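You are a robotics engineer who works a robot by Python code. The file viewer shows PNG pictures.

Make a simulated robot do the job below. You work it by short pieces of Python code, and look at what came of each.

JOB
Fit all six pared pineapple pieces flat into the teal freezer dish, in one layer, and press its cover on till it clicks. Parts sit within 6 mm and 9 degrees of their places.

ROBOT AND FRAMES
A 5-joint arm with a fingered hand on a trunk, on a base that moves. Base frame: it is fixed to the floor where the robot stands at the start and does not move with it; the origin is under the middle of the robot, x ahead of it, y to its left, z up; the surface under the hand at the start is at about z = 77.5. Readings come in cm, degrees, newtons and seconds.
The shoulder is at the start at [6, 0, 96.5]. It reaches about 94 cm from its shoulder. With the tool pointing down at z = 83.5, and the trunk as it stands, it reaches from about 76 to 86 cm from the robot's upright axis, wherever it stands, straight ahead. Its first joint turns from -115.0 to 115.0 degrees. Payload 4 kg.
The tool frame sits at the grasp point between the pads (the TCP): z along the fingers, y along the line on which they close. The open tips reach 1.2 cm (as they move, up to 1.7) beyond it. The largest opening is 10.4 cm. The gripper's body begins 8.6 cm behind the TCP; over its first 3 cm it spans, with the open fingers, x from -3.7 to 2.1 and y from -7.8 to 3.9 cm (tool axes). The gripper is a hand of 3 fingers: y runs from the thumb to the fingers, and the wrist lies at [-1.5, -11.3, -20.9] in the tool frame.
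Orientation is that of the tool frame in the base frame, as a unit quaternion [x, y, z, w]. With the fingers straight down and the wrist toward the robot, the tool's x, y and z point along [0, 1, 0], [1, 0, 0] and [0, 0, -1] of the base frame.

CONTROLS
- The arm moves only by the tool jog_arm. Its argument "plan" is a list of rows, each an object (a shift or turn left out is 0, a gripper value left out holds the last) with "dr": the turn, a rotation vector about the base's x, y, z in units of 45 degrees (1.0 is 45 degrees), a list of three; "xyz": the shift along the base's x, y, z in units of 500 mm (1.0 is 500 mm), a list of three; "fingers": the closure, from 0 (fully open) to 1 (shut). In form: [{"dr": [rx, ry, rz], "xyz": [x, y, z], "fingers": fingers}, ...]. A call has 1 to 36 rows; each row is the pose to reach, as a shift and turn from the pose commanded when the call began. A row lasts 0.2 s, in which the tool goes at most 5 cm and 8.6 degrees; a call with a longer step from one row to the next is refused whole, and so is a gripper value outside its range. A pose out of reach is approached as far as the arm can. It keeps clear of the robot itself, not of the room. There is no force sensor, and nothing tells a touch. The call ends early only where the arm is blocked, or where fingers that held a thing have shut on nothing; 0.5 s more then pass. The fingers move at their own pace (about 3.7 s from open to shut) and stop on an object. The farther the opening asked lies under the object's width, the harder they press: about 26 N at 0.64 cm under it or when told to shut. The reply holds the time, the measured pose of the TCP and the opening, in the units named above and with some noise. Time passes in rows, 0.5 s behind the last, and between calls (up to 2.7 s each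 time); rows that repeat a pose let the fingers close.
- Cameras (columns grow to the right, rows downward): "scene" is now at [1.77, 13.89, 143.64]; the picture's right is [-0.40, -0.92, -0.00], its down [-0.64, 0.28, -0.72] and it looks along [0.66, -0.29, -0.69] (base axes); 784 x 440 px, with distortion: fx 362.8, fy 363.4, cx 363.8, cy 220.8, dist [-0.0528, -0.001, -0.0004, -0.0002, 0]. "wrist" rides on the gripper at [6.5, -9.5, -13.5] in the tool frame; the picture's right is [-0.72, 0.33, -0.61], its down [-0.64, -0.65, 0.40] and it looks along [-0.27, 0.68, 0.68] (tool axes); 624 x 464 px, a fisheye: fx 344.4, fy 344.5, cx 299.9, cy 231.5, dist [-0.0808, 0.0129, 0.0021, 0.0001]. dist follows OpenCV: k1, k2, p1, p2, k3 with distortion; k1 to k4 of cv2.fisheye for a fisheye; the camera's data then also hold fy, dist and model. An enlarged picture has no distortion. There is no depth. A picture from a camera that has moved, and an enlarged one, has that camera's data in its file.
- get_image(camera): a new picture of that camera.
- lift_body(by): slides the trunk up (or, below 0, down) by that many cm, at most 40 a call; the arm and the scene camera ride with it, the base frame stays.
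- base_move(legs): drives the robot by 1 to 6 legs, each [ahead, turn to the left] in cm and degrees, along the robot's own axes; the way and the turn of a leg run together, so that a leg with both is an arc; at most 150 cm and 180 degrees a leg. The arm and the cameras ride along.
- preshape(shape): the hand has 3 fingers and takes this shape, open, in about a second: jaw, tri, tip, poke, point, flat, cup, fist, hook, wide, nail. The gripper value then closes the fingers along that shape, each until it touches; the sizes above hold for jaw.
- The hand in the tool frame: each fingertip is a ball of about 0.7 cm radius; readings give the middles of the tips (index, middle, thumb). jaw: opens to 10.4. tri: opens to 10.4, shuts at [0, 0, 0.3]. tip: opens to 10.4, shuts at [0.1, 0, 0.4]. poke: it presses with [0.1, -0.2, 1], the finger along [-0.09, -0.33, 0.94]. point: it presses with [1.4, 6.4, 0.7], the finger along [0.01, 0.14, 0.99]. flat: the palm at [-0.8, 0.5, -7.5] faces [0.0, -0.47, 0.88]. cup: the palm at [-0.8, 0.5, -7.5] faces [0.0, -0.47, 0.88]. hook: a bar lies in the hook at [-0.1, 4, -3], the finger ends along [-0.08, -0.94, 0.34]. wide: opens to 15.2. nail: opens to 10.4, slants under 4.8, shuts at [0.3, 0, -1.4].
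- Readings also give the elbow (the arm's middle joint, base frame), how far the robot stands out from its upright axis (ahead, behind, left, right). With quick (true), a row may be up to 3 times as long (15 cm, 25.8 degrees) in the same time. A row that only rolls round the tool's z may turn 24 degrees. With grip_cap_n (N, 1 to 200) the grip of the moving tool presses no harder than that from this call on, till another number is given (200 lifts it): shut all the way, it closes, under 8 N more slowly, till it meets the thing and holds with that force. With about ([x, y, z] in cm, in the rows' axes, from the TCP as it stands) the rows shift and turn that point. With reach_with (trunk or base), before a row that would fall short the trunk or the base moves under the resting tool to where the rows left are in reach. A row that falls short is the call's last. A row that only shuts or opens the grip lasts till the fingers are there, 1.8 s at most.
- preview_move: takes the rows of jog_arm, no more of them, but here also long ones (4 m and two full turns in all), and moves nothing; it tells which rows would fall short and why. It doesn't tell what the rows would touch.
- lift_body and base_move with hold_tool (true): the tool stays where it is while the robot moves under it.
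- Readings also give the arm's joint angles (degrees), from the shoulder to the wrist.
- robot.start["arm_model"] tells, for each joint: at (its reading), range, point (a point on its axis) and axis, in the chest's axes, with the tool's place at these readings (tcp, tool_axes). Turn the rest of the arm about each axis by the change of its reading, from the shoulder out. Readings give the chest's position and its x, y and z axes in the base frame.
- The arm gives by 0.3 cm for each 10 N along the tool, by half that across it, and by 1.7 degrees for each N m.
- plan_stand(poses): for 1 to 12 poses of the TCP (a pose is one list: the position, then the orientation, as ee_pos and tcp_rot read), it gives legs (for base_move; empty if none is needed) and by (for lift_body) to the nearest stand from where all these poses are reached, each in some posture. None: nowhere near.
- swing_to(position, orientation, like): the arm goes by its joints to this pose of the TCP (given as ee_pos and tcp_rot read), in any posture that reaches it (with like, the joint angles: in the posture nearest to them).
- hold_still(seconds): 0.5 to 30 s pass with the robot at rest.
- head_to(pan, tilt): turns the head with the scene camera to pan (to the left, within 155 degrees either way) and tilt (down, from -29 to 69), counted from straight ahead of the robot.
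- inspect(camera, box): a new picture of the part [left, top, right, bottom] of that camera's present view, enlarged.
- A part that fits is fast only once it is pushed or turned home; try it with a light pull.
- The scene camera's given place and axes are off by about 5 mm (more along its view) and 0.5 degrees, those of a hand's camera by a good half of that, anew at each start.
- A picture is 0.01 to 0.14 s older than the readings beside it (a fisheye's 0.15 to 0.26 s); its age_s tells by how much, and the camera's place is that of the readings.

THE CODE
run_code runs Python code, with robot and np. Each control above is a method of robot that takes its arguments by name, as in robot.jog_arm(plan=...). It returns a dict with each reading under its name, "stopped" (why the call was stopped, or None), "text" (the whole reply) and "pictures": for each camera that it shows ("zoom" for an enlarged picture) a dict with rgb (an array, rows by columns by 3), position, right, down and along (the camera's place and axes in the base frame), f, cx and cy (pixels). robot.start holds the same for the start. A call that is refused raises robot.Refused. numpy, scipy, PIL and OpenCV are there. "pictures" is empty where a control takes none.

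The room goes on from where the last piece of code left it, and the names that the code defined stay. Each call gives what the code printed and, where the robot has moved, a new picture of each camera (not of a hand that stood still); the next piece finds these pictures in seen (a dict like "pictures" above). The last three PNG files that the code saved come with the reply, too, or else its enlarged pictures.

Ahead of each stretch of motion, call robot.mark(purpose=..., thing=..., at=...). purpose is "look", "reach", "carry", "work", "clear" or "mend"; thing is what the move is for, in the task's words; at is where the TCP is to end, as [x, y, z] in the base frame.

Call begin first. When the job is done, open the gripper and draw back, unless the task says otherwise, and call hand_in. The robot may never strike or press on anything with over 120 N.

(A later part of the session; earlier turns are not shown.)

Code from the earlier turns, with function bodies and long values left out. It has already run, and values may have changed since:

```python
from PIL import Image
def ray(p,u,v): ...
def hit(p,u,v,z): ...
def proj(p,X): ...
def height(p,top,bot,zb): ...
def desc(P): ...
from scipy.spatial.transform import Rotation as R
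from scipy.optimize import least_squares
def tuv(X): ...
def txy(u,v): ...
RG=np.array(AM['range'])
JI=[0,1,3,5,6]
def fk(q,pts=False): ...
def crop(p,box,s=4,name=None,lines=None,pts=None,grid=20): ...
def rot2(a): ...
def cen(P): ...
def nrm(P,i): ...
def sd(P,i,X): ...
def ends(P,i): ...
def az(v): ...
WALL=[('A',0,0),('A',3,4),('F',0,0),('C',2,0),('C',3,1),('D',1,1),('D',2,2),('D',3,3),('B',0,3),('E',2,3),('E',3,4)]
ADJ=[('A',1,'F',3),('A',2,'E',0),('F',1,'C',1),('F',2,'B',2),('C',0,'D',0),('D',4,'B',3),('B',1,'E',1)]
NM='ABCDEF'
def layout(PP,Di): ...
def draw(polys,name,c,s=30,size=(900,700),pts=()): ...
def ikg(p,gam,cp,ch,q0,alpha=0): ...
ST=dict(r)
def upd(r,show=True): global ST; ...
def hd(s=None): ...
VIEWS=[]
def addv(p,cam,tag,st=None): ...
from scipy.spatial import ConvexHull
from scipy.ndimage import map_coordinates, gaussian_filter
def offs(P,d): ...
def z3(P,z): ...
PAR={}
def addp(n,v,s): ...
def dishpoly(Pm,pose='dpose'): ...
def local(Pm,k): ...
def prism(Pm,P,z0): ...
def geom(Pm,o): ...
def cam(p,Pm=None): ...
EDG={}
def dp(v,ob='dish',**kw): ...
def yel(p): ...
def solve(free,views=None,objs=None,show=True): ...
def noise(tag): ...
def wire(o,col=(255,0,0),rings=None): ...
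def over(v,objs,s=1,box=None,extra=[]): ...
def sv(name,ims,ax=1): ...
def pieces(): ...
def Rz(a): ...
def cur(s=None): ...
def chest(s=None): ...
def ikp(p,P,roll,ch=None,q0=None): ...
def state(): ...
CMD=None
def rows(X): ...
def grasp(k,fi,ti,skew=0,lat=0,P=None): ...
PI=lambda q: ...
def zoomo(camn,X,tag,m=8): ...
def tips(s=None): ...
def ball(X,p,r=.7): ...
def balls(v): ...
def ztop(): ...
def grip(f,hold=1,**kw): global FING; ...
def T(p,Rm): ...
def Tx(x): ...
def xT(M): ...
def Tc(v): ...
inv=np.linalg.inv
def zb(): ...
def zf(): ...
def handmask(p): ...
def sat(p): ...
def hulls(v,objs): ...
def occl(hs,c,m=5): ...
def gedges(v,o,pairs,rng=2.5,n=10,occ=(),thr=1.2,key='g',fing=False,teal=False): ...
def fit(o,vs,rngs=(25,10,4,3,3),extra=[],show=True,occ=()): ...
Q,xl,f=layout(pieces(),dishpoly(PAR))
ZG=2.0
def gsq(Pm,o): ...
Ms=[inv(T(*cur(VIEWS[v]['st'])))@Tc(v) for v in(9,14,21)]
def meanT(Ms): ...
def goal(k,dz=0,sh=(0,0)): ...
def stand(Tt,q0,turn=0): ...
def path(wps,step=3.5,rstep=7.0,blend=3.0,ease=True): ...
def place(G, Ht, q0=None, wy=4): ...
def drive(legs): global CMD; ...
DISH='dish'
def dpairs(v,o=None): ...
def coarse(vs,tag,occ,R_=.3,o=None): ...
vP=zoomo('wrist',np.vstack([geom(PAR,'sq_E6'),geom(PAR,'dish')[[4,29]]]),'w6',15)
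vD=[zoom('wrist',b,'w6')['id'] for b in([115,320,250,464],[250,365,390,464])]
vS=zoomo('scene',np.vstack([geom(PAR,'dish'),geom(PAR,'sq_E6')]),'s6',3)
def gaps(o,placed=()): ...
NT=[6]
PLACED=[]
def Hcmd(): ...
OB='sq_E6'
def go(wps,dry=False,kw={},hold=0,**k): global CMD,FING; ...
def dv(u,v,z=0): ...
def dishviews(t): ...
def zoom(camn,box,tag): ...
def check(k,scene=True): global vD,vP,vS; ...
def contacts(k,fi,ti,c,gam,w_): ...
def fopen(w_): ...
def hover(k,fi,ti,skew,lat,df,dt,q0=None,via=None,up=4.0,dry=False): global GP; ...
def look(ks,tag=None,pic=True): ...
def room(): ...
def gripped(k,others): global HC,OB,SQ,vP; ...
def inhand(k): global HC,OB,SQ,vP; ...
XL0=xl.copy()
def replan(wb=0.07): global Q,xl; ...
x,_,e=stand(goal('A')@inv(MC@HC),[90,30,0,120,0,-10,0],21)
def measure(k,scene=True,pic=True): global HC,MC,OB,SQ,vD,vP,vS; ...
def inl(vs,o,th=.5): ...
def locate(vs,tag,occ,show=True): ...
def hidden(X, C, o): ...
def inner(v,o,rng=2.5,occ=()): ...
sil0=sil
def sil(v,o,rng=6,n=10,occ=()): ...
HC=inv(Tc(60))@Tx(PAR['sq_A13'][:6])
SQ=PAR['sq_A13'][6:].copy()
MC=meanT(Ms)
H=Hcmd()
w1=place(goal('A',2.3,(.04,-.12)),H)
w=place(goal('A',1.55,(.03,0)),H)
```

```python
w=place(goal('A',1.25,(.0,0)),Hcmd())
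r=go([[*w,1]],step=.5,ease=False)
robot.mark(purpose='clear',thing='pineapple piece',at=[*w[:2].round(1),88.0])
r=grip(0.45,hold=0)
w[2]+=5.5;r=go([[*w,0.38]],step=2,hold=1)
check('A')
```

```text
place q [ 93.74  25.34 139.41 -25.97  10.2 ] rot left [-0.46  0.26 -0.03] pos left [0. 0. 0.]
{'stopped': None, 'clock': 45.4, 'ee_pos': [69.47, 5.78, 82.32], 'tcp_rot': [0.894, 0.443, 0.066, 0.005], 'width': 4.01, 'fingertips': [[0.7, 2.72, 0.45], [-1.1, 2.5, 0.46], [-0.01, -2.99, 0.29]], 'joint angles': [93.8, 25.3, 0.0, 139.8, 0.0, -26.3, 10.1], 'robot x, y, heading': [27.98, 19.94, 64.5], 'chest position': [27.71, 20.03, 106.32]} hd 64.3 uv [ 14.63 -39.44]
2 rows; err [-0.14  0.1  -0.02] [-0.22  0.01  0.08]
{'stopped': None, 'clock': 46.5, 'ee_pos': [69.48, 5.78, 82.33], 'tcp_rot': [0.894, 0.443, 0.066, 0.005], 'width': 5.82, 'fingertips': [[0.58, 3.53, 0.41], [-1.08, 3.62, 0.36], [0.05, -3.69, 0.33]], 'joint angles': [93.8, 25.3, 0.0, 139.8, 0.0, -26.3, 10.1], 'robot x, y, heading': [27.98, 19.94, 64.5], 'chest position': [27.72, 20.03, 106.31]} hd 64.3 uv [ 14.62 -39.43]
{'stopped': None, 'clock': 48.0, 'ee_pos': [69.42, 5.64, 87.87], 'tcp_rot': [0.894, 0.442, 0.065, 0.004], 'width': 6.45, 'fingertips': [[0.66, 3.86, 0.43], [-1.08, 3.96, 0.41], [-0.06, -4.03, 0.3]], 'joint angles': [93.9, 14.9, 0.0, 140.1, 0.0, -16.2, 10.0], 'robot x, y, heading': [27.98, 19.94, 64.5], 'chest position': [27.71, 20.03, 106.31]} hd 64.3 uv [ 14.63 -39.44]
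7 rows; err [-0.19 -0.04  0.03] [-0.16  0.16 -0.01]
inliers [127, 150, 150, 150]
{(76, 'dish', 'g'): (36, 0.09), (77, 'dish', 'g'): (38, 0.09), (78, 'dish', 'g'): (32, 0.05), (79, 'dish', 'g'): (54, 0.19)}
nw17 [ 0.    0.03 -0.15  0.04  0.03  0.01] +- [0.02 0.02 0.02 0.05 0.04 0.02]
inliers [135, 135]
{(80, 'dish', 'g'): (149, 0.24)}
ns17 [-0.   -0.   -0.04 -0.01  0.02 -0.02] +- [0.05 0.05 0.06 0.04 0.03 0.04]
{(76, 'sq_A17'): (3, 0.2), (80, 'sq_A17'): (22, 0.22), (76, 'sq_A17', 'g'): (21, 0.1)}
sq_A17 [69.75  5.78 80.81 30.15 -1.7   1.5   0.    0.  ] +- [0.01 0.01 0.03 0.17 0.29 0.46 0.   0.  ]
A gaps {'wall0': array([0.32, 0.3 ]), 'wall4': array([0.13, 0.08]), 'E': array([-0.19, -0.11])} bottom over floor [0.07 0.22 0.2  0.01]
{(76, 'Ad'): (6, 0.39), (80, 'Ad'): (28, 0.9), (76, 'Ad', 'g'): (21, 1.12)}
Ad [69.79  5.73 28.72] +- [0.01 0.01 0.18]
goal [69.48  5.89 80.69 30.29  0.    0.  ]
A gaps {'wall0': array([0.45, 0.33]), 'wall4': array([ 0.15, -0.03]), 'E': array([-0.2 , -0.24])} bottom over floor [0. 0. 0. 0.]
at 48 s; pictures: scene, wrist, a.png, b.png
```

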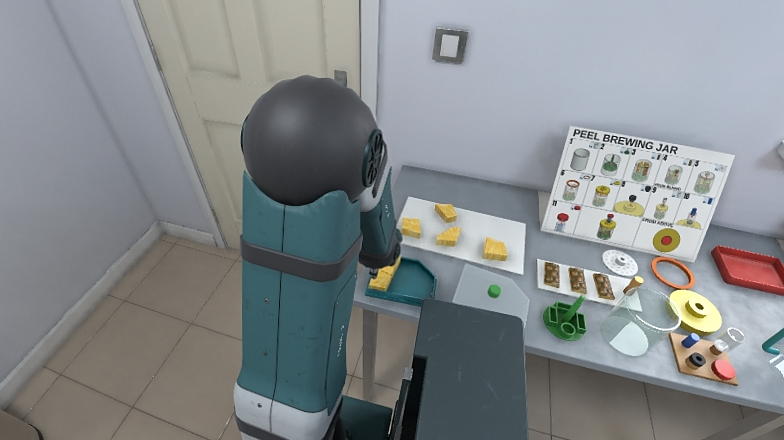

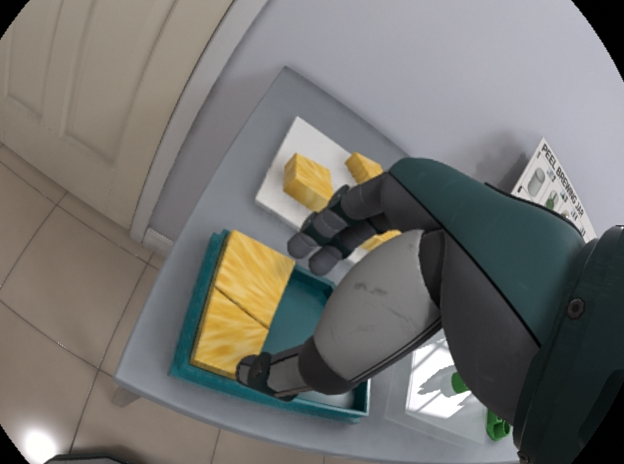

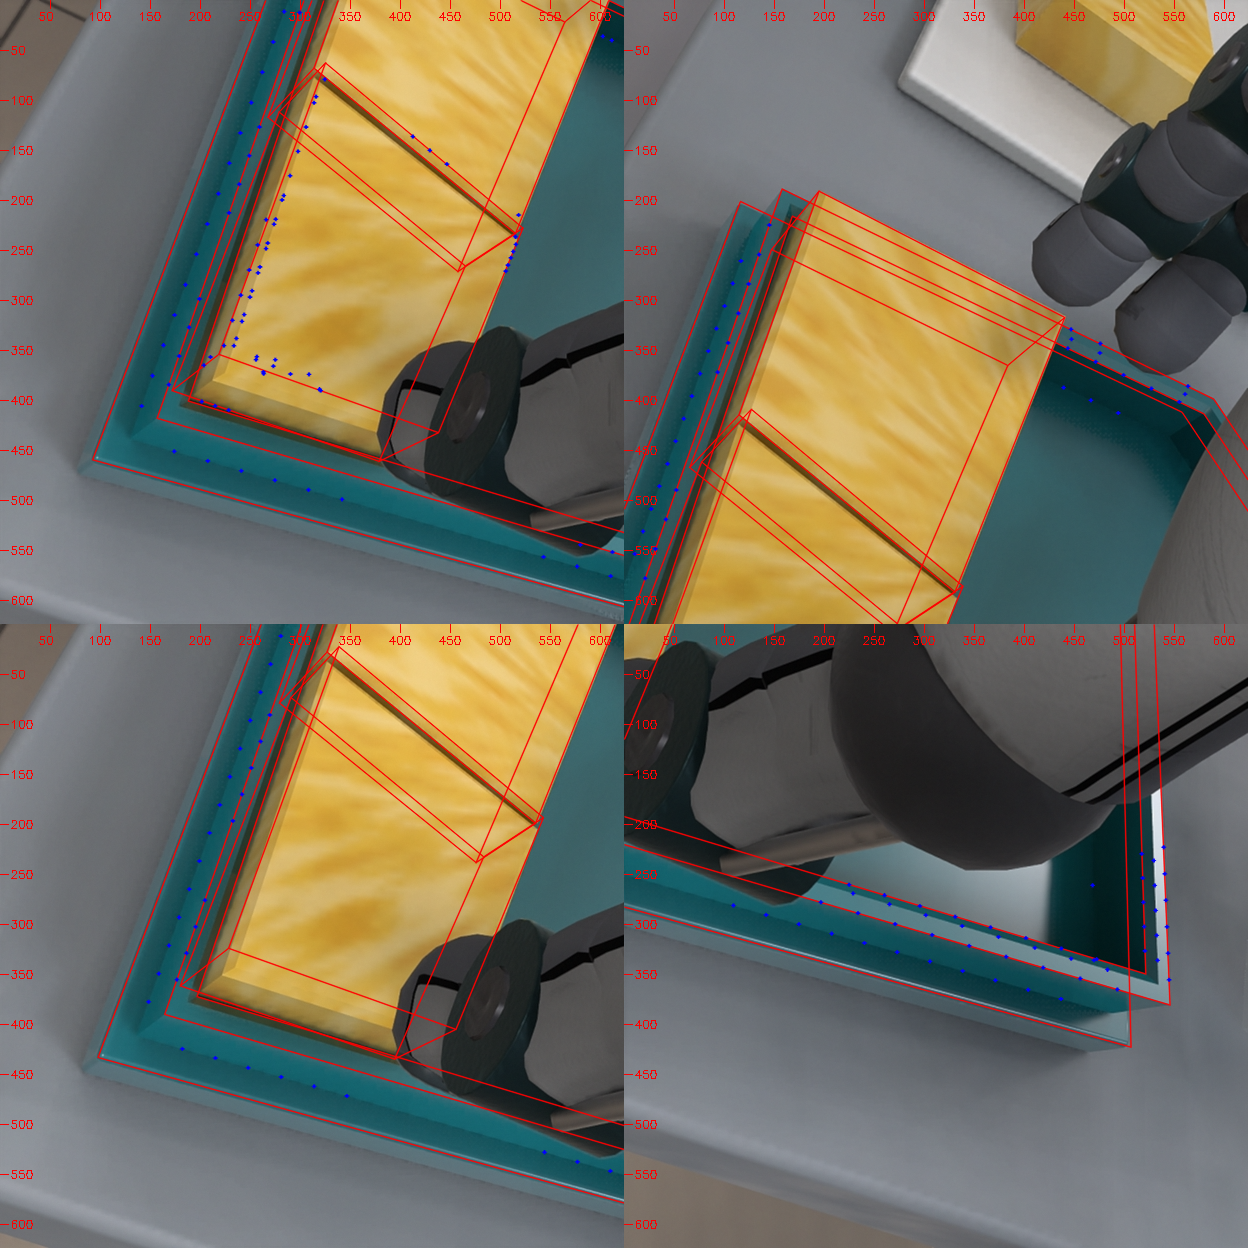

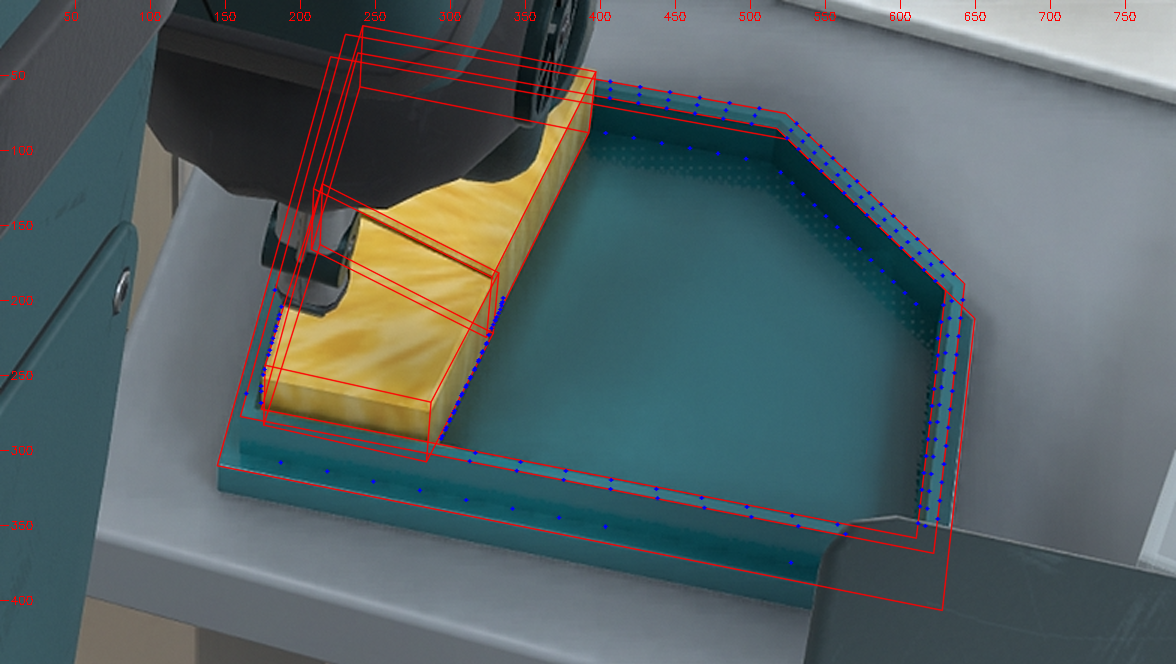

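```python
def fitd(k,vv,show=True):
    o=k+'d';i=NM.index(k);res=[];x0=xl[3*i:3*i+3]
    def run(n):
        for it in range(n):
            for v in vv:
                sil(v,o,3,n=14)
                inner(v,o,(4 if it==0 and n>2 else 2.5) if VIEWS[v]['cam']=='wrist' else 1.5)
            solve([o],views=vv,objs=[o],show=False)
    for d in[(0,0,0),(.09,0,0),(-.09,0,0),(0,.09,0),(0,-.09,0),(0,0,1.3),(0,0,-1.3)]:
        addp(o,x0,[.15,.15,2]);PAR[o]+=d;run(3);res.append((inl(vv,o),PAR[o].copy()))
    PAR[o][:]=max(res,key=lambda a:a[0])[1];run(2)
    if show: print(k,[a[0] for a in res],PAR[o],'off nominal',PAR[o]-XL0[3*i:3*i+3]);gaps(o,PLACED)
def check(k,scene=True,also=''):
    global vP,vD,vS
    NT[0]+=1;t=str(NT[0]);noise('w'+t);noise('s'+t);i=NM.index(k)
    if k not in PLACED: PLACED.append(k)
    addp(k+'d',xl[3*i:3*i+3],[1,1,10]);occ=[m+'d' for m in PLACED]
    vP=zoomo('wrist',geom(PAR,k+'d'),'w'+t,20);vD=dishviews(t);locate([vP]+vD,'w'+t,occ);vv=[vP]
    if scene: vS=zoomo('scene',np.vstack([geom(PAR,DISH),geom(PAR,k+'d')]),'s'+t,3);locate([vS],'s'+t,occ);vv+=[vS]
    fitd(k,vv)
    for m in also: fitd(m,vv+vD)
    sv('a.png',[np.hstack([over(v,[DISH]+occ) for v in x]) for x in([vP,vD[0]],vD[1:3])],0)
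    if scene: sv('b.png',[over(vS,[DISH]+occ,1.5)])
wire0=wire
def wire(o,col=(255,0,0),rings=None):
    if len(o)==2 and o[1]=='d': G=geom(PAR,o);n=len(G)//4;return [(G[n+i],G[n+(i+1)%n],(255,0,255)) for i in range(n)]
    return wire0(o,col,rings)
fitd('A',[vP,vS]);fitd('E',[vP,vS]+vD);replan()
sv('a.png',[over(v,[DISH,'Ad','Ed']) for v in(vP,vD[0])])
def trial(k,fi,ti,skew,lat,df,dt,d,q1,turn=0,turn2=0):
    global ST
    S_=ST;cp,h=chest();cp=cp+np.r_[rot2(h+turn/2)@[d*np.sinc(turn/360),0],0];h+=turn
    c,gam,w_=grasp(k,fi,ti,skew,lat);al=np.degrees(np.arctan((dt-df+.1)/(w_+1)));tgt=np.r_[c,ztop()-(df+dt)/2+.35];q,Rt,e=ikg(tgt,gam,cp,h,[90,55,0,70,0,15,0],alpha=al)
    Ht=inv(T(tgt,Rt))@Tx([*cen(pieces()[k]),zb()+ZG,0,0,0]);ST=dict(ST);ST['chest position']=cp;ST['chest axes']=Rz(h).T
    try: print(k,'d',d,tuv(cp),'pick',q[JI],round(e,2),'tilt x',np.degrees(Rt[2,0]).round(1),'place',stand(goal(k)@inv(Ht),q1,turn2))
    finally: ST=S_
for sk in(-5,-7):
  contacts('C',2,0,*grasp('C',2,0,sk,0))
  for d in(0,-4,-8,-12,-16): trial('C',2,0,sk,0,.4,.6,d,[90,50,0,86,0,80,175])
```

```text
A [103, 103, 103, 103, 33, 103, 103] [69.51  5.9  30.31] off nominal [ 0.01  0.05 -0.32]
A gaps {'wall0': array([0.07, 0.05]), 'wall4': array([ 0.03, -0.  ]), 'E': array([0.07, 0.16])} bottom over floor [0. 0. 0. 0.]
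E [198, 198, 198, 198, 198, 198, 198] [74.22  2.92  4.39] off nominal [-0.    0.02 -1.19]
E gaps {'wall3': array([0.14, 0.02]), 'wall4': array([0.11, 0.  ]), 'A': array([0.17, 0.09])} bottom over floor [0. 0. 0. 0.]
gaps [0.12 0.13 0.13 0.13 0.17 0.16 0.13 0.13 0.16 0.13 0.15 0.14 0.16 0.15 0.15 0.12 0.15 0.14 0.12 0.14 0.12 0.13 0.11 0.13 0.11 0.19] shift [[-0.01, 0.03, -0.34], [-0.03, -0.01, -0.23], [0.01, 0.03, 0.05], [-0.02, 0.0, -0.13], [0.0, 0.0, 0.0], [0.02, 0.04, -0.0]]
contact room [[2.41, 2.27], [0.72, 3.96], [2.59, 2.81]]
C d 0 [ 14.63 -39.44] pick [ 95.3   47.26  94.29  -1.93 -10.2 ] 0.0 tilt x -6.6 place (array([101.83,  53.52,  80.72,  86.14, 169.8 ,  -0.83]), array([ 15.46, -39.41]), np.float64(1.7146284392310918e-12))
C d -4 [ 18.62 -39.29] pick [92.   47.07 94.66 -1.79 -6.06] 0.0 tilt x -3.9 place (array([ 98.54,  52.76,  82.25,  85.07, 173.93,   0.82]), array([ 17.81, -39.32]), np.float64(5.684341886080802e-14))
C d -8 [ 22.62 -39.14] pick [88.69 47.14 94.57 -1.63 -1.92] 0.0 tilt x -1.2 place (array([ 95.22,  52.33,  83.19,  84.41, 178.08,   2.49]), array([ 20.13, -39.23]), np.float64(3.963172456877828e-09))
C d -12 [ 26.62 -38.99] pick [85.39 47.47 94.03 -1.43  2.22] 0.0 tilt x 1.4 place (array([ 91.92,  52.21,  83.58,  84.15, 182.21,   4.19]), array([ 22.43, -39.15]), np.float64(2.842170943040401e-14))
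C d -16 [ 30.61 -38.84] pick [82.11 48.07 93.04 -1.19  6.32] 0.0 tilt x 4.1 place (array([ 88.64,  52.4 ,  83.44,  84.26, 186.32,   5.92]), array([ 24.7 , -39.06]), np.float64(2.842170943040401e-14))
contact room [[2.29, 2.39], [0.61, 4.08], [2.49, 2.92]]
C d 0 [ 14.63 -39.44] pick [95.44 47.31 94.16 -1.65 -7.86] 0.0 tilt x -5.1 place (array([101.97,  53.5 ,  80.73,  85.96, 172.14,  -0.57]), array([ 15.19, -39.42]), np.float64(1.0658141036401503e-12))
C d -4 [ 18.62 -39.29] pick [92.14 47.1  94.62 -1.68 -3.73] 0.0 tilt x -2.4 place (array([ 98.67,  52.8 ,  82.18,  84.99, 176.27,   1.07]), array([ 17.55, -39.33]), np.float64(1.9984014443252818e-14))
C d -8 [ 22.62 -39.14] pick [88.82 47.15 94.62 -1.68  0.42] 0.0 tilt x 0.3 place (array([ 95.36,  52.43,  83.05,  84.43, 180.42,   2.74]), array([ 19.88, -39.24]), np.float64(4.174594891992456e-09))
C d -12 [ 26.62 -38.99] pick [85.51 47.47 94.18 -1.64  4.56] 0.0 tilt x 2.9 place (array([ 92.05,  52.38,  83.36,  84.27, 184.56,   4.43]), array([ 22.19, -39.16]), np.float64(2.6201263381153694e-14))
C d -16 [ 30.61 -38.84] pick [82.23 48.05 93.27 -1.57  8.67] 0.0 tilt x 5.6 place (array([ 88.77,  52.63,  83.14,  84.48, 188.67,   6.15]), array([ 24.46, -39.07]), np.float64(4.884981308350689e-14))
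at 48 s; pictures: a.png
```

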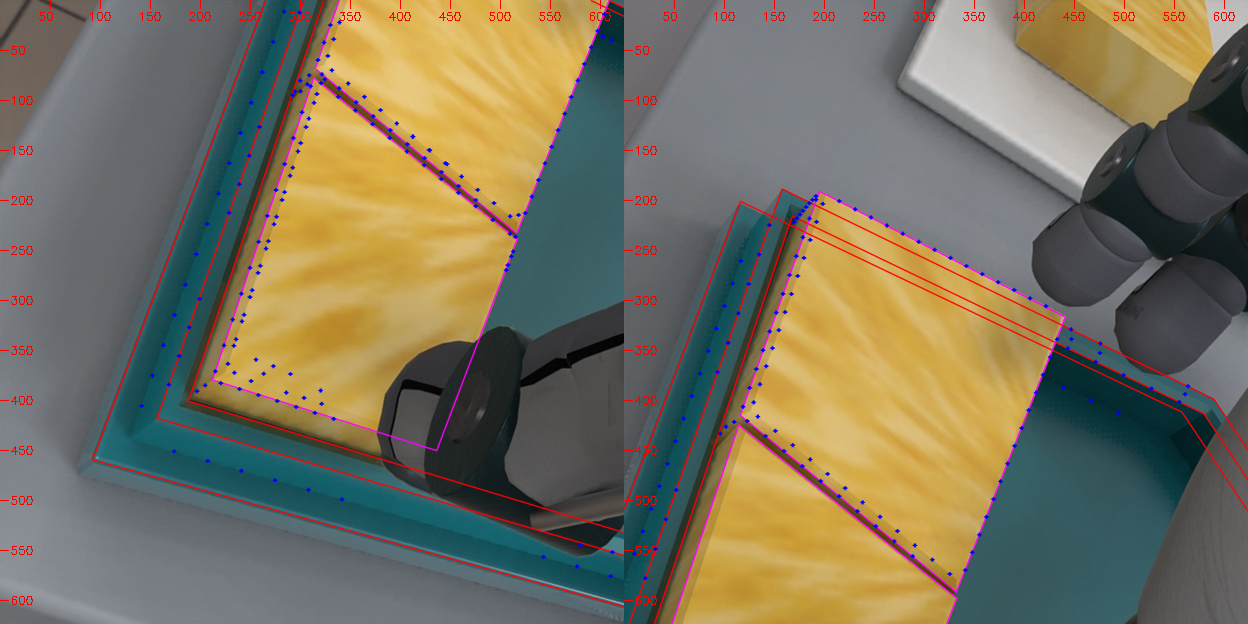

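```python
c,gam,w_=grasp('C',2,0,-3,.25);trial('C',2,0,-3,.25,.42,.6,0,[90,50,0,86,0,80,175])
robot.mark(purpose='reach',thing='pineapple piece',at=[*c.round(1),80.8])
r=hover('C',2,0,-3,.25,.42,.6)
v=look('C');print('tool by camera - cmd',(Tc(v)@inv(MC))[:3,3]-CMD[0]);room()
```

```text
C d 0 [ 14.63 -39.44] pick [ 94.96  47.22  94.37  -2.02 -12.29] 0.0 tilt x -7.9 place (array([101.49,  53.38,  81.02,  86.03, 167.71,  -1.5 ]), array([ 16.13, -39.38]), np.float64(2.5011104298755527e-12))
contact room [[2.78, 1.91], [1.08, 3.6], [2.45, 2.95]]
grasp [86.42 -6.98 80.8 ] [ 94.96  47.22  94.37  -2.02 -12.29] 5.799449809273938e-11 tool z [-0.   -0.15 -0.99] w 4.837252420669513
{'stopped': None, 'clock': 50.2, 'ee_pos': [86.35, -7.04, 84.74], 'tcp_rot': [0.822, 0.564, -0.044, 0.059], 'width': 6.49, 'fingertips': [[0.66, 3.86, 0.43], [-1.1, 4.05, 0.39], [-0.06, -4.03, 0.3]], 'joint angles': [95.1, 42.5, 0.0, 95.3, 0.0, 1.8, -12.3], 'robot x, y, heading': [27.98, 19.94, 64.5], 'chest position': [27.72, 20.03, 106.31]} hd 64.3 uv [ 14.62 -39.43]
10 rows; err [-0.07 -0.06 -0.06] [-0.04  0.05 -0.05]
{(81, 'C'): (42, 0.09), (81, 'C', 'g'): (43, 0.16)}
nw18 [ 0.15  0.01  0.35 -0.06 -0.1   0.06] +- [0.02 0.02 0.02 0.05 0.05 0.05]
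mount [  6.52  -9.22 -13.65 153.42 -43.22 -21.83] mean [  6.56  -9.31 -13.42 153.24 -43.29 -21.74]
tool by camera - cmd [-0.03 -0.11  0.17]
room {'C': array([0.8 , 0.89, 0.85])} depth [0.49 0.2  0.64]
at 50 s; pictures: scene, wrist, a.png
```

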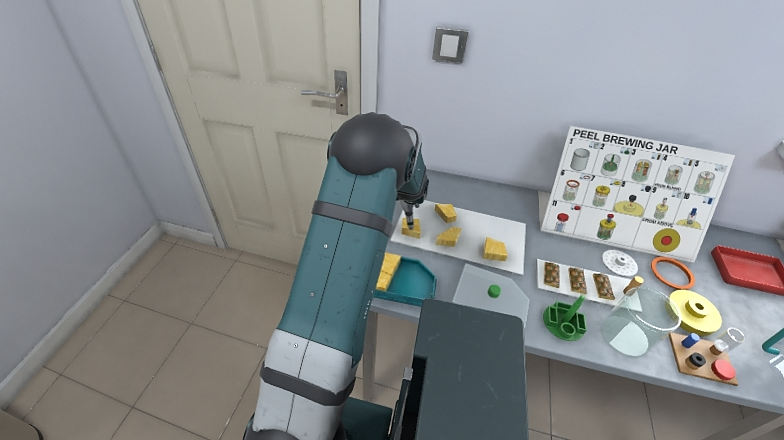

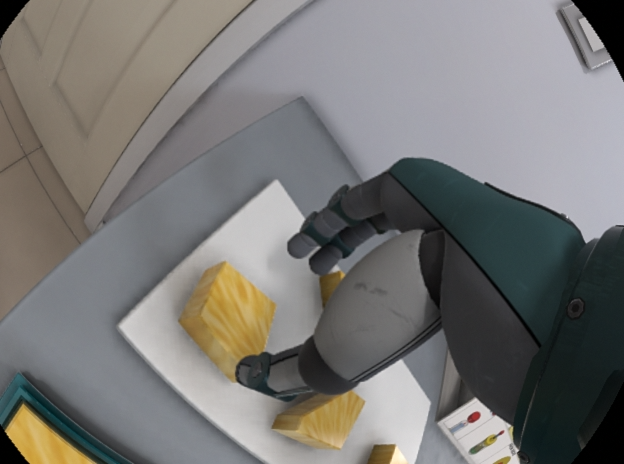

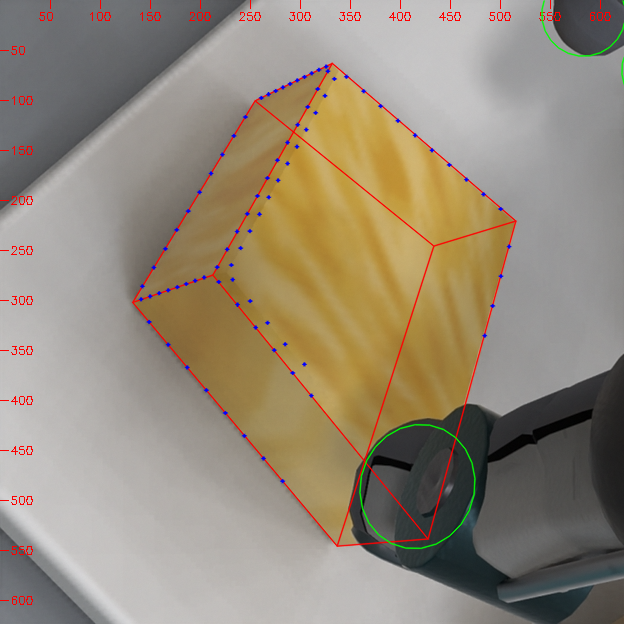

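```python
a=GP['w'].copy();a[:3]+=[.04,.06,-.02];GP['a']=a
r=go([[*a,GP['f']]],step=1.5,ease=False);r=grip(1.0,grip_cap_n=8)
gripped('C','D');Image.open('a.png').save('b.png')
if 3.6<ST['width']<4.9:
    robot.mark(purpose='carry',thing='pineapple piece',at=[*cen(Q['C']).round(1),81.3])
    a=a.copy();a[2]+=5.5;r=go([[*a,1]],step=1.5);inhand('C')
    print(stand(goal('C')@inv(MC@HC),[90,50,0,86,0,80,170]))
    w=place(goal('C',3.2,(-.1,.1)),MC@HC,[90,50,0,86,0,80,168])
    WP=[[a[0],a[1],88.5,a[3]+3,a[4]+7,1],[w[0],w[1],88.5,w[3]-3,w[4]-7,1],[*w,1]];go(WP,dry=True,rstep=8,step=2)
```

```text
{'stopped': None, 'clock': 51.5, 'ee_pos': [86.4, -6.86, 80.72], 'tcp_rot': [0.822, 0.564, -0.043, 0.058], 'width': 6.49, 'fingertips': [[0.66, 3.86, 0.43], [-1.1, 4.05, 0.39], [-0.06, -4.03, 0.3]], 'joint angles': [95.0, 47.3, 0.0, 94.7, 0.0, -2.4, -12.2], 'robot x, y, heading': [27.98, 19.94, 64.5], 'chest position': [27.71, 20.03, 106.32]} hd 64.3 uv [ 14.63 -39.44]
4 rows; err [-0.06  0.06 -0.06] [ 0.12  0.02 -0.11]
{'stopped': None, 'clock': 53.1, 'ee_pos': [86.41, -6.87, 80.71], 'tcp_rot': [0.822, 0.564, -0.043, 0.058], 'width': 4.31, 'fingertips': [[0.58, 2.68, 0.43], [-1.09, 2.81, 0.35], [0.0, -3.04, 0.28]], 'joint angles': [95.0, 47.3, 0.0, 94.7, 0.0, -2.4, -12.2], 'robot x, y, heading': [27.98, 19.94, 64.5], 'chest position': [27.72, 20.03, 106.31]} hd 64.3 uv [ 14.62 -39.43]
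{(82, 'D'): (44, 0.25)}
nw19 [ 0.18 -0.02 -0.06 -0.02 -0.03  0.06] +- [0.02 0.02 0.03 0.05 0.06 0.05]
{(83, 'sq_C19'): (46, 0.06), (83, 'sq_C19', 'g'): (37, 0.09)}
sq_C19 [85.97 -7.02 80.42 -0.76  0.08  0.11 -3.63 -2.4 ] +- [0.01 0.01 0.01 0.15 0.12 0.18 0.31 2.8 ]
was at [86.25 -7.18]
in tool [  -0.21   -0.36    0.23  110.12   -2.85 -172.1 ] tip depth [0.69 0.38 0.75]
{'stopped': None, 'clock': 54.7, 'ee_pos': [86.4, -6.97, 86.16], 'tcp_rot': [0.822, 0.564, -0.043, 0.059], 'width': 4.19, 'fingertips': [[0.58, 2.68, 0.43], [-1.09, 2.81, 0.35], [0.0, -3.04, 0.28]], 'joint angles': [95.0, 40.8, 0.0, 95.4, 0.0, 3.4, -12.2], 'robot x, y, heading': [27.98, 19.94, 64.5], 'chest position': [27.72, 20.03, 106.31]} hd 64.3 uv [ 14.62 -39.43]
7 rows; err [-0.06 -0.05 -0.12] [ 0.02 -0.05 -0.1 ]
prior [86.04 -7.04 85.99 -0.98  0.16  0.01 -3.63 -2.4 ]
{(84, 'sq_C20'): (45, 0.05), (84, 'sq_C20', 'g'): (38, 0.11)}
sq_C20 [86.01 -7.05 85.96 -0.75  0.17 -0.27 -3.71 -2.42] +- [0.01 0.02 0.02 0.12 0.12 0.19 0.25 0.97]
(array([101.09,  52.92,  82.18,  85.19, 167.57,  -1.9 ]), array([ 16.52, -39.36]), np.float64(3.268496584496461e-13))
place q [103.63  50.06  81.44  88.72 164.4 ] rot left [ 1.56 -1.32 -0.13] pos left [0. 0. 0.]
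30 [103.63  50.06   0.    81.44   0.    88.72 164.4 ] would fall short: row 26 (row 26: the arm can't take that pose from this posture; short by 1.1 cm and 356.0 degrees; another posture of the arm reaches the last pose; with reach_with the robot looks for a place from which the rows are in reach)
fingertips at the last pose, as now bent (base frame): [[62.1, -2.8, 83.7], [62.8, -1.3, 84.0], [67.5, -4.9, 83.7]]
at 55 s; pictures: scene, wrist, b.png, a.png
```

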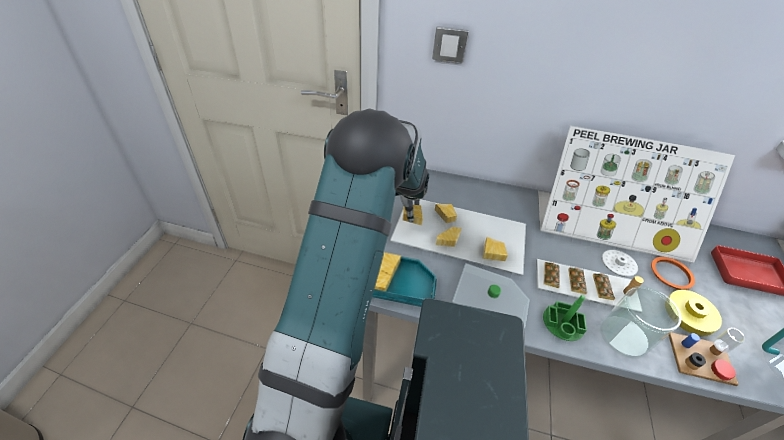

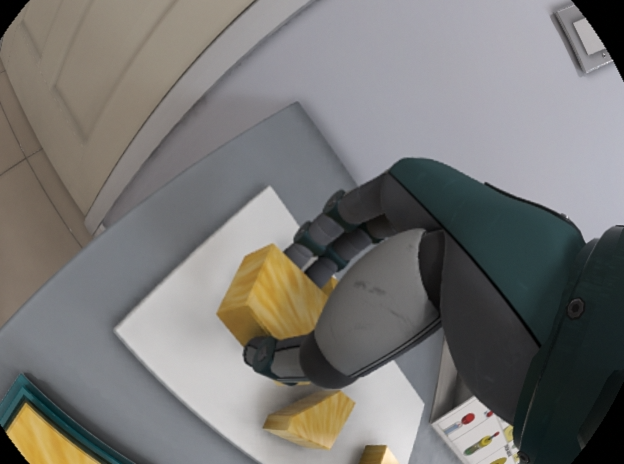

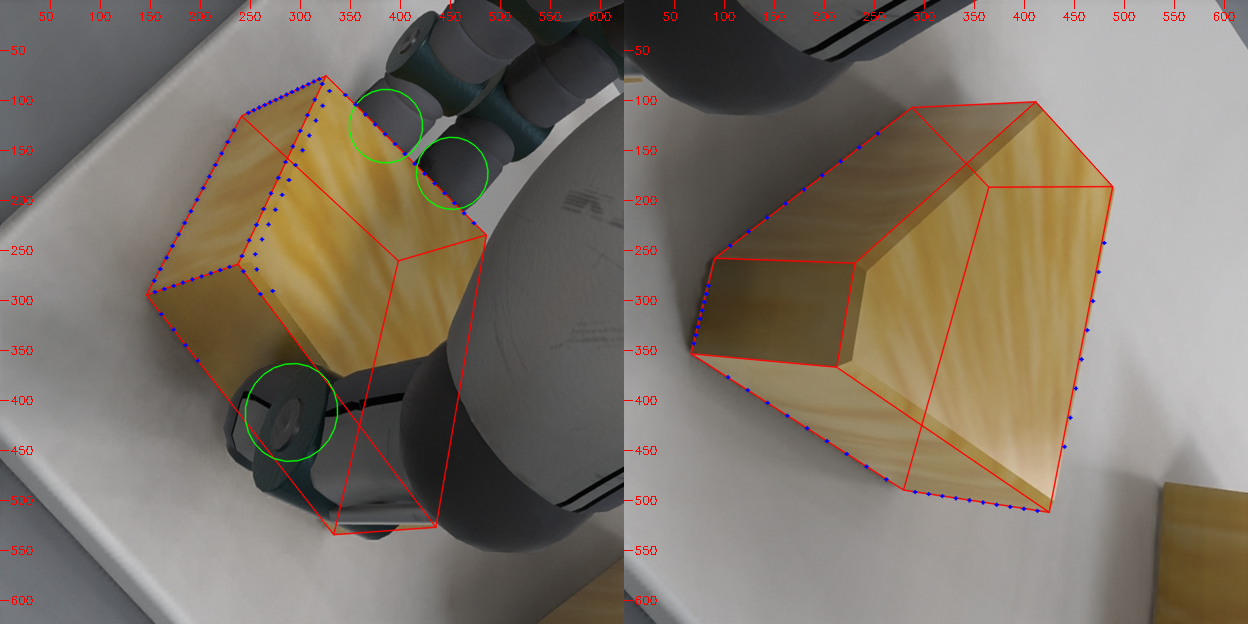

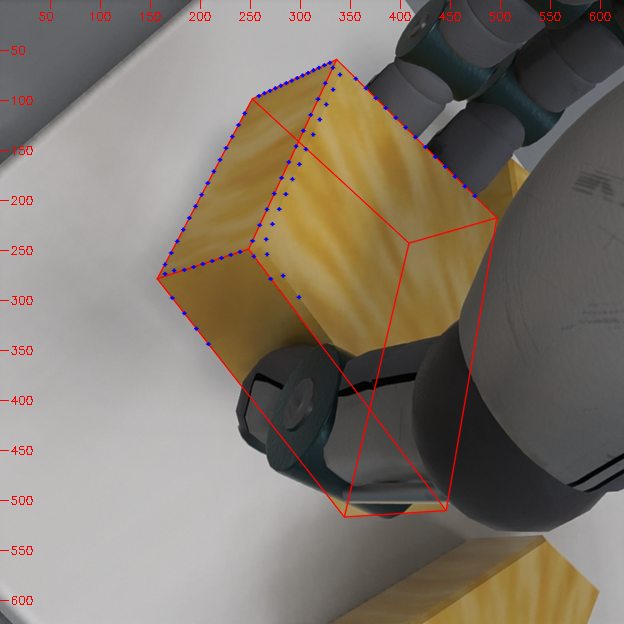

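```python
def rows(X):
    p0,R0=CMD or cur();out=[];q=None;qs=[];pv=np.zeros(3)
    for x in X:
        q,Rt,e=ikp(x[:3],x[3],x[4],q0=q);qs.append(q)
        assert e<0.02 and (q>=RG[:,0]-1e-6).all() and (q<=RG[:,1]+1e-6).all(),(x,q,e)
        rv=R.from_matrix(Rt@R0.T).as_rotvec(degrees=True);n=np.linalg.norm(rv)
        if n>90 and np.linalg.norm(rv*(1-360/n)-pv)<np.linalg.norm(rv-pv): rv=rv*(1-360/n)
        pv=rv;out.append(dict(xyz=((x[:3]-p0)/50).tolist(),dr=(rv/45).tolist(),fingers=float(np.clip(x[5],0,1))))
    return out,(X[-1,:3].copy(),Rt),np.array(qs)
def feasible(WP,**k):
    t=robot.preview_move(plan=rows(path(WP,**k))[0])['text'];print(t.split('\n')[0]);return t.startswith('every row')
if feasible(WP,rstep=8,step=2):
    drive([[-1.9,0]]);a=state()
    w=place(goal('C',3.0,(-.1,.1)),MC@HC,[90,50,0,86,0,80,168])
    WP=[[a[0]-1.5,a[1]+.3,88.5,a[3]+6,a[4]+13,1],[w[0],w[1],88,w[3]-3,w[4]-7,1],[*w,1]]
    if feasible(WP,rstep=8,step=2): r=go(WP,rstep=8,step=2,hold=1)
```

```text
every row is in reach
{'stopped': None, 'clock': 55.5, 'ee_pos': [85.81, -8.5, 86.32], 'tcp_rot': [0.822, 0.564, -0.044, 0.059], 'width': 4.19, 'fingertips': [[0.58, 2.68, 0.43], [-1.09, 2.81, 0.35], [0.0, -3.04, 0.28]], 'joint angles': [94.9, 40.9, 0.0, 95.4, 0.0, 3.4, -12.2], 'robot x, y, heading': [27.13, 18.38, 64.4], 'chest position': [27.07, 18.48, 106.4]} hd 64.32 uv [ 16.29 -39.28]
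place q [101.27  49.79  82.6   87.9  167.36] rot left [ 0.11 -0.08 -0.01] pos left [0. 0. 0.]
every row is in reach
{'stopped': None, 'clock': 61.8, 'ee_pos': [64.68, -3.41, 83.73], 'tcp_rot': [-0.522, 0.849, 0.057, 0.05], 'width': 4.26, 'fingertips': [[0.58, 2.68, 0.43], [-1.19, 2.8, 0.42], [0.0, -3.04, 0.28]], 'joint angles': [101.3, 49.5, 0.0, 83.3, 0.0, 87.5, 167.1], 'robot x, y, heading': [27.13, 18.38, 64.4], 'chest position': [26.98, 18.42, 106.51]} hd 64.32 uv [ 16.39 -39.33]
31 rows; err [-0.28  0.13 -0.2 ] [ 0.15 -0.09  0.22]
at 62 s; pictures: scene, wrist
```

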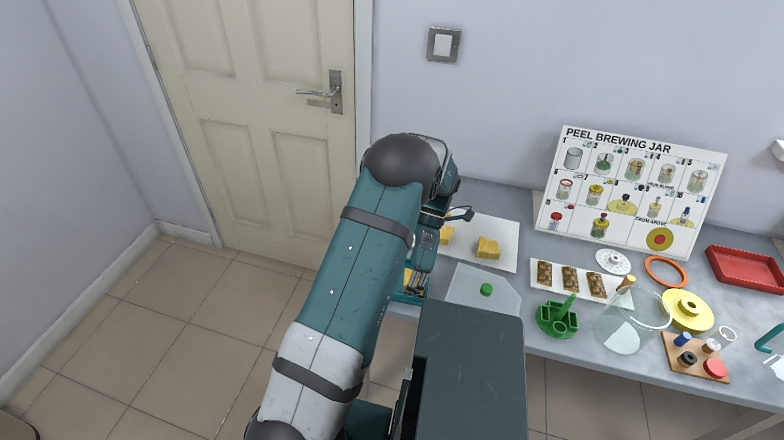

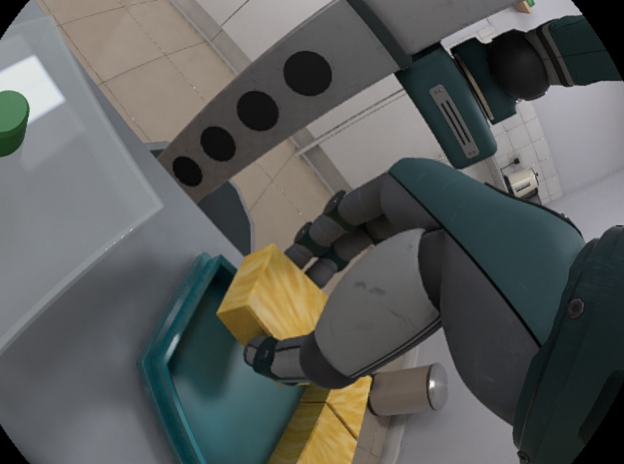

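```python
measure('C',scene=False)
print('mount',xT(inv(T(*cur()))@Tc(vP)),xT(MC))
vcov=[zoom('wrist',b,'w'+str(NT[0]))['id'] for b in([0,10,170,230],[0,170,180,370],[0,75,60,170])]
sv('b.png',[VIEWS[v]['rgb'] for v in vcov])
```

```text
inliers [40, 234, 41, 234]
{(85, 'dish', 'g'): (91, 0.11), (87, 'dish', 'g'): (52, 0.29), (88, 'dish', 'g'): (115, 0.21)}
nw21 [-0.1   0.27 -0.05  0.01 -0.01  0.19] +- [0.02 0.01 0.01 0.05 0.05 0.03]
prior [ 64.96  -3.08  83.61 173.68   0.25  -0.07  -3.71  -2.42]
{(85, 'sq_C21'): (46, 0.09), (85, 'sq_C21', 'g'): (38, 0.07)}
sq_C21 [ 64.98  -3.07  83.62 173.35   0.18  -0.13  -3.68  -2.34] +- [0.01 0.02 0.02 0.13 0.14 0.2  0.26 0.97]
goal [ 65.28  -3.52  80.69 173.47   0.     0.  ]
C gaps {'wall0': array([-0.3 , -0.32]), 'wall1': array([0.38, 0.39])} bottom over floor [2.92 2.94 2.93 2.92]
mount [  6.38  -9.05 -13.49 153.32 -43.36 -21.74] [  6.56  -9.31 -13.42 153.24 -43.29 -21.74]
at 62 s; pictures: a.png, b.png
```

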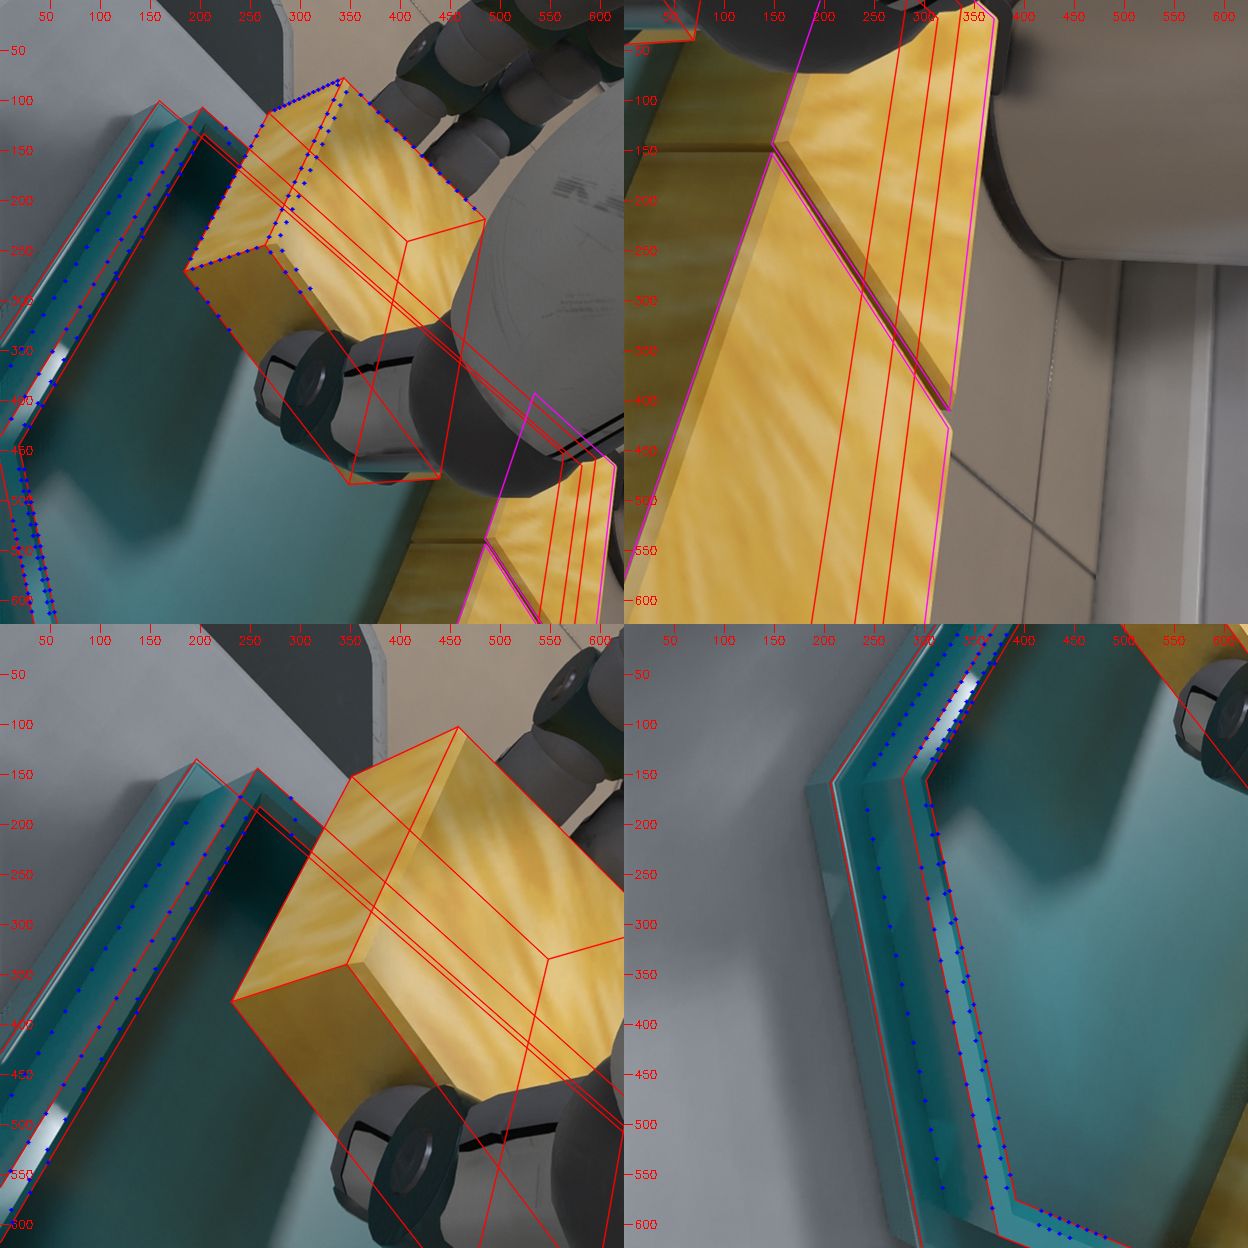

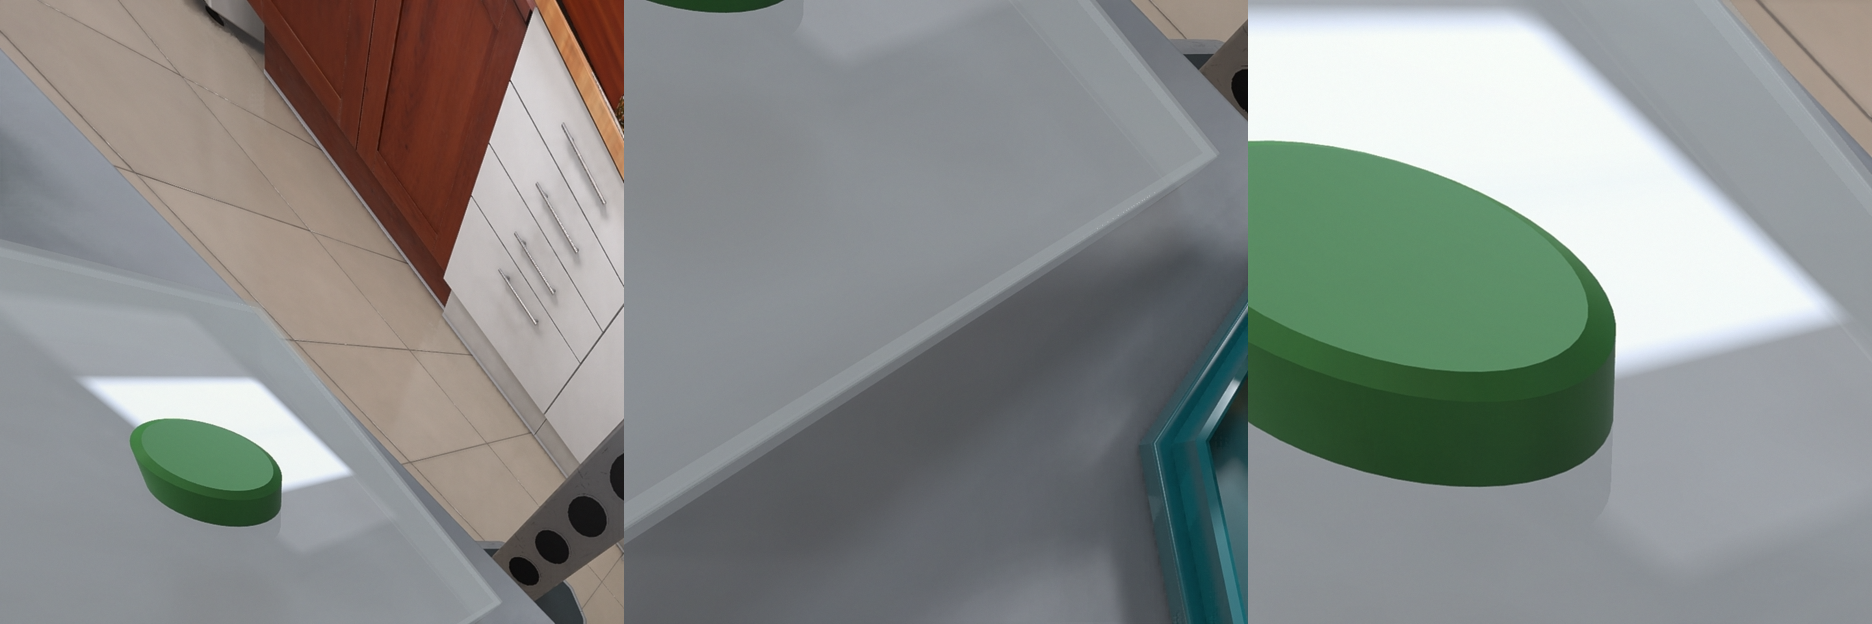

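```python
H=Hcmd();w1=place(goal('C',2.1,(-.06,.04)),H);w=place(goal('C',0.9,(-.06,.04)),H)
r=go([[*w1,1],[*w,1]],step=.6,blend=.4,hold=1)
measure('C',scene=False)
```

```text
place q [101.3   51.61  80.83  87.85 167.18] rot left [ 0.27 -0.2  -0.02] pos left [0. 0. 0.]
place q [101.3   52.92  80.61  86.76 167.18] rot left [ 0.27 -0.2  -0.02] pos left [0. 0. 0.]
{'stopped': None, 'clock': 63.5, 'ee_pos': [65.31, -3.95, 81.78], 'tcp_rot': [-0.522, 0.85, 0.057, 0.051], 'width': 4.26, 'fingertips': [[0.58, 2.68, 0.43], [-1.19, 2.8, 0.42], [0.0, -3.04, 0.28]], 'joint angles': [101.4, 52.5, 0.0, 81.2, 0.0, 86.5, 167.0], 'robot x, y, heading': [27.13, 18.38, 64.4], 'chest position': [26.98, 18.42, 106.51]} hd 64.32 uv [ 16.39 -39.33]
8 rows; err [-0.02  0.   -0.12] [ 0.12 -0.11  0.05]
inliers [60, 38, 25, 209]
{(92, 'dish', 'g'): (83, 0.24), (93, 'dish', 'g'): (37, 0.21), (95, 'dish', 'g'): (104, 0.13)}
nw22 [-0.11  0.39  0.07  0.07 -0.07  0.13] +- [0.02 0.02 0.02 0.05 0.05 0.03]
prior [ 65.37  -3.54  81.7  173.34   0.22  -0.23  -3.68  -2.34]
{(92, 'sq_C22'): (31, 0.07), (92, 'sq_C22', 'g'): (40, 0.05)}
sq_C22 [ 65.37  -3.54  81.7  173.36   0.24  -0.24  -3.71  -2.38] +- [0.01 0.02 0.02 0.14 0.17 0.2  0.26 0.99]
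goal [ 65.28  -3.52  80.69 173.47   0.     0.  ]
C gaps {'wall0': array([0.25, 0.23]), 'wall1': array([0.12, 0.12])} bottom over floor [1.   1.03 1.01 0.99]
at 64 s; pictures: scene, wrist, a.png
```

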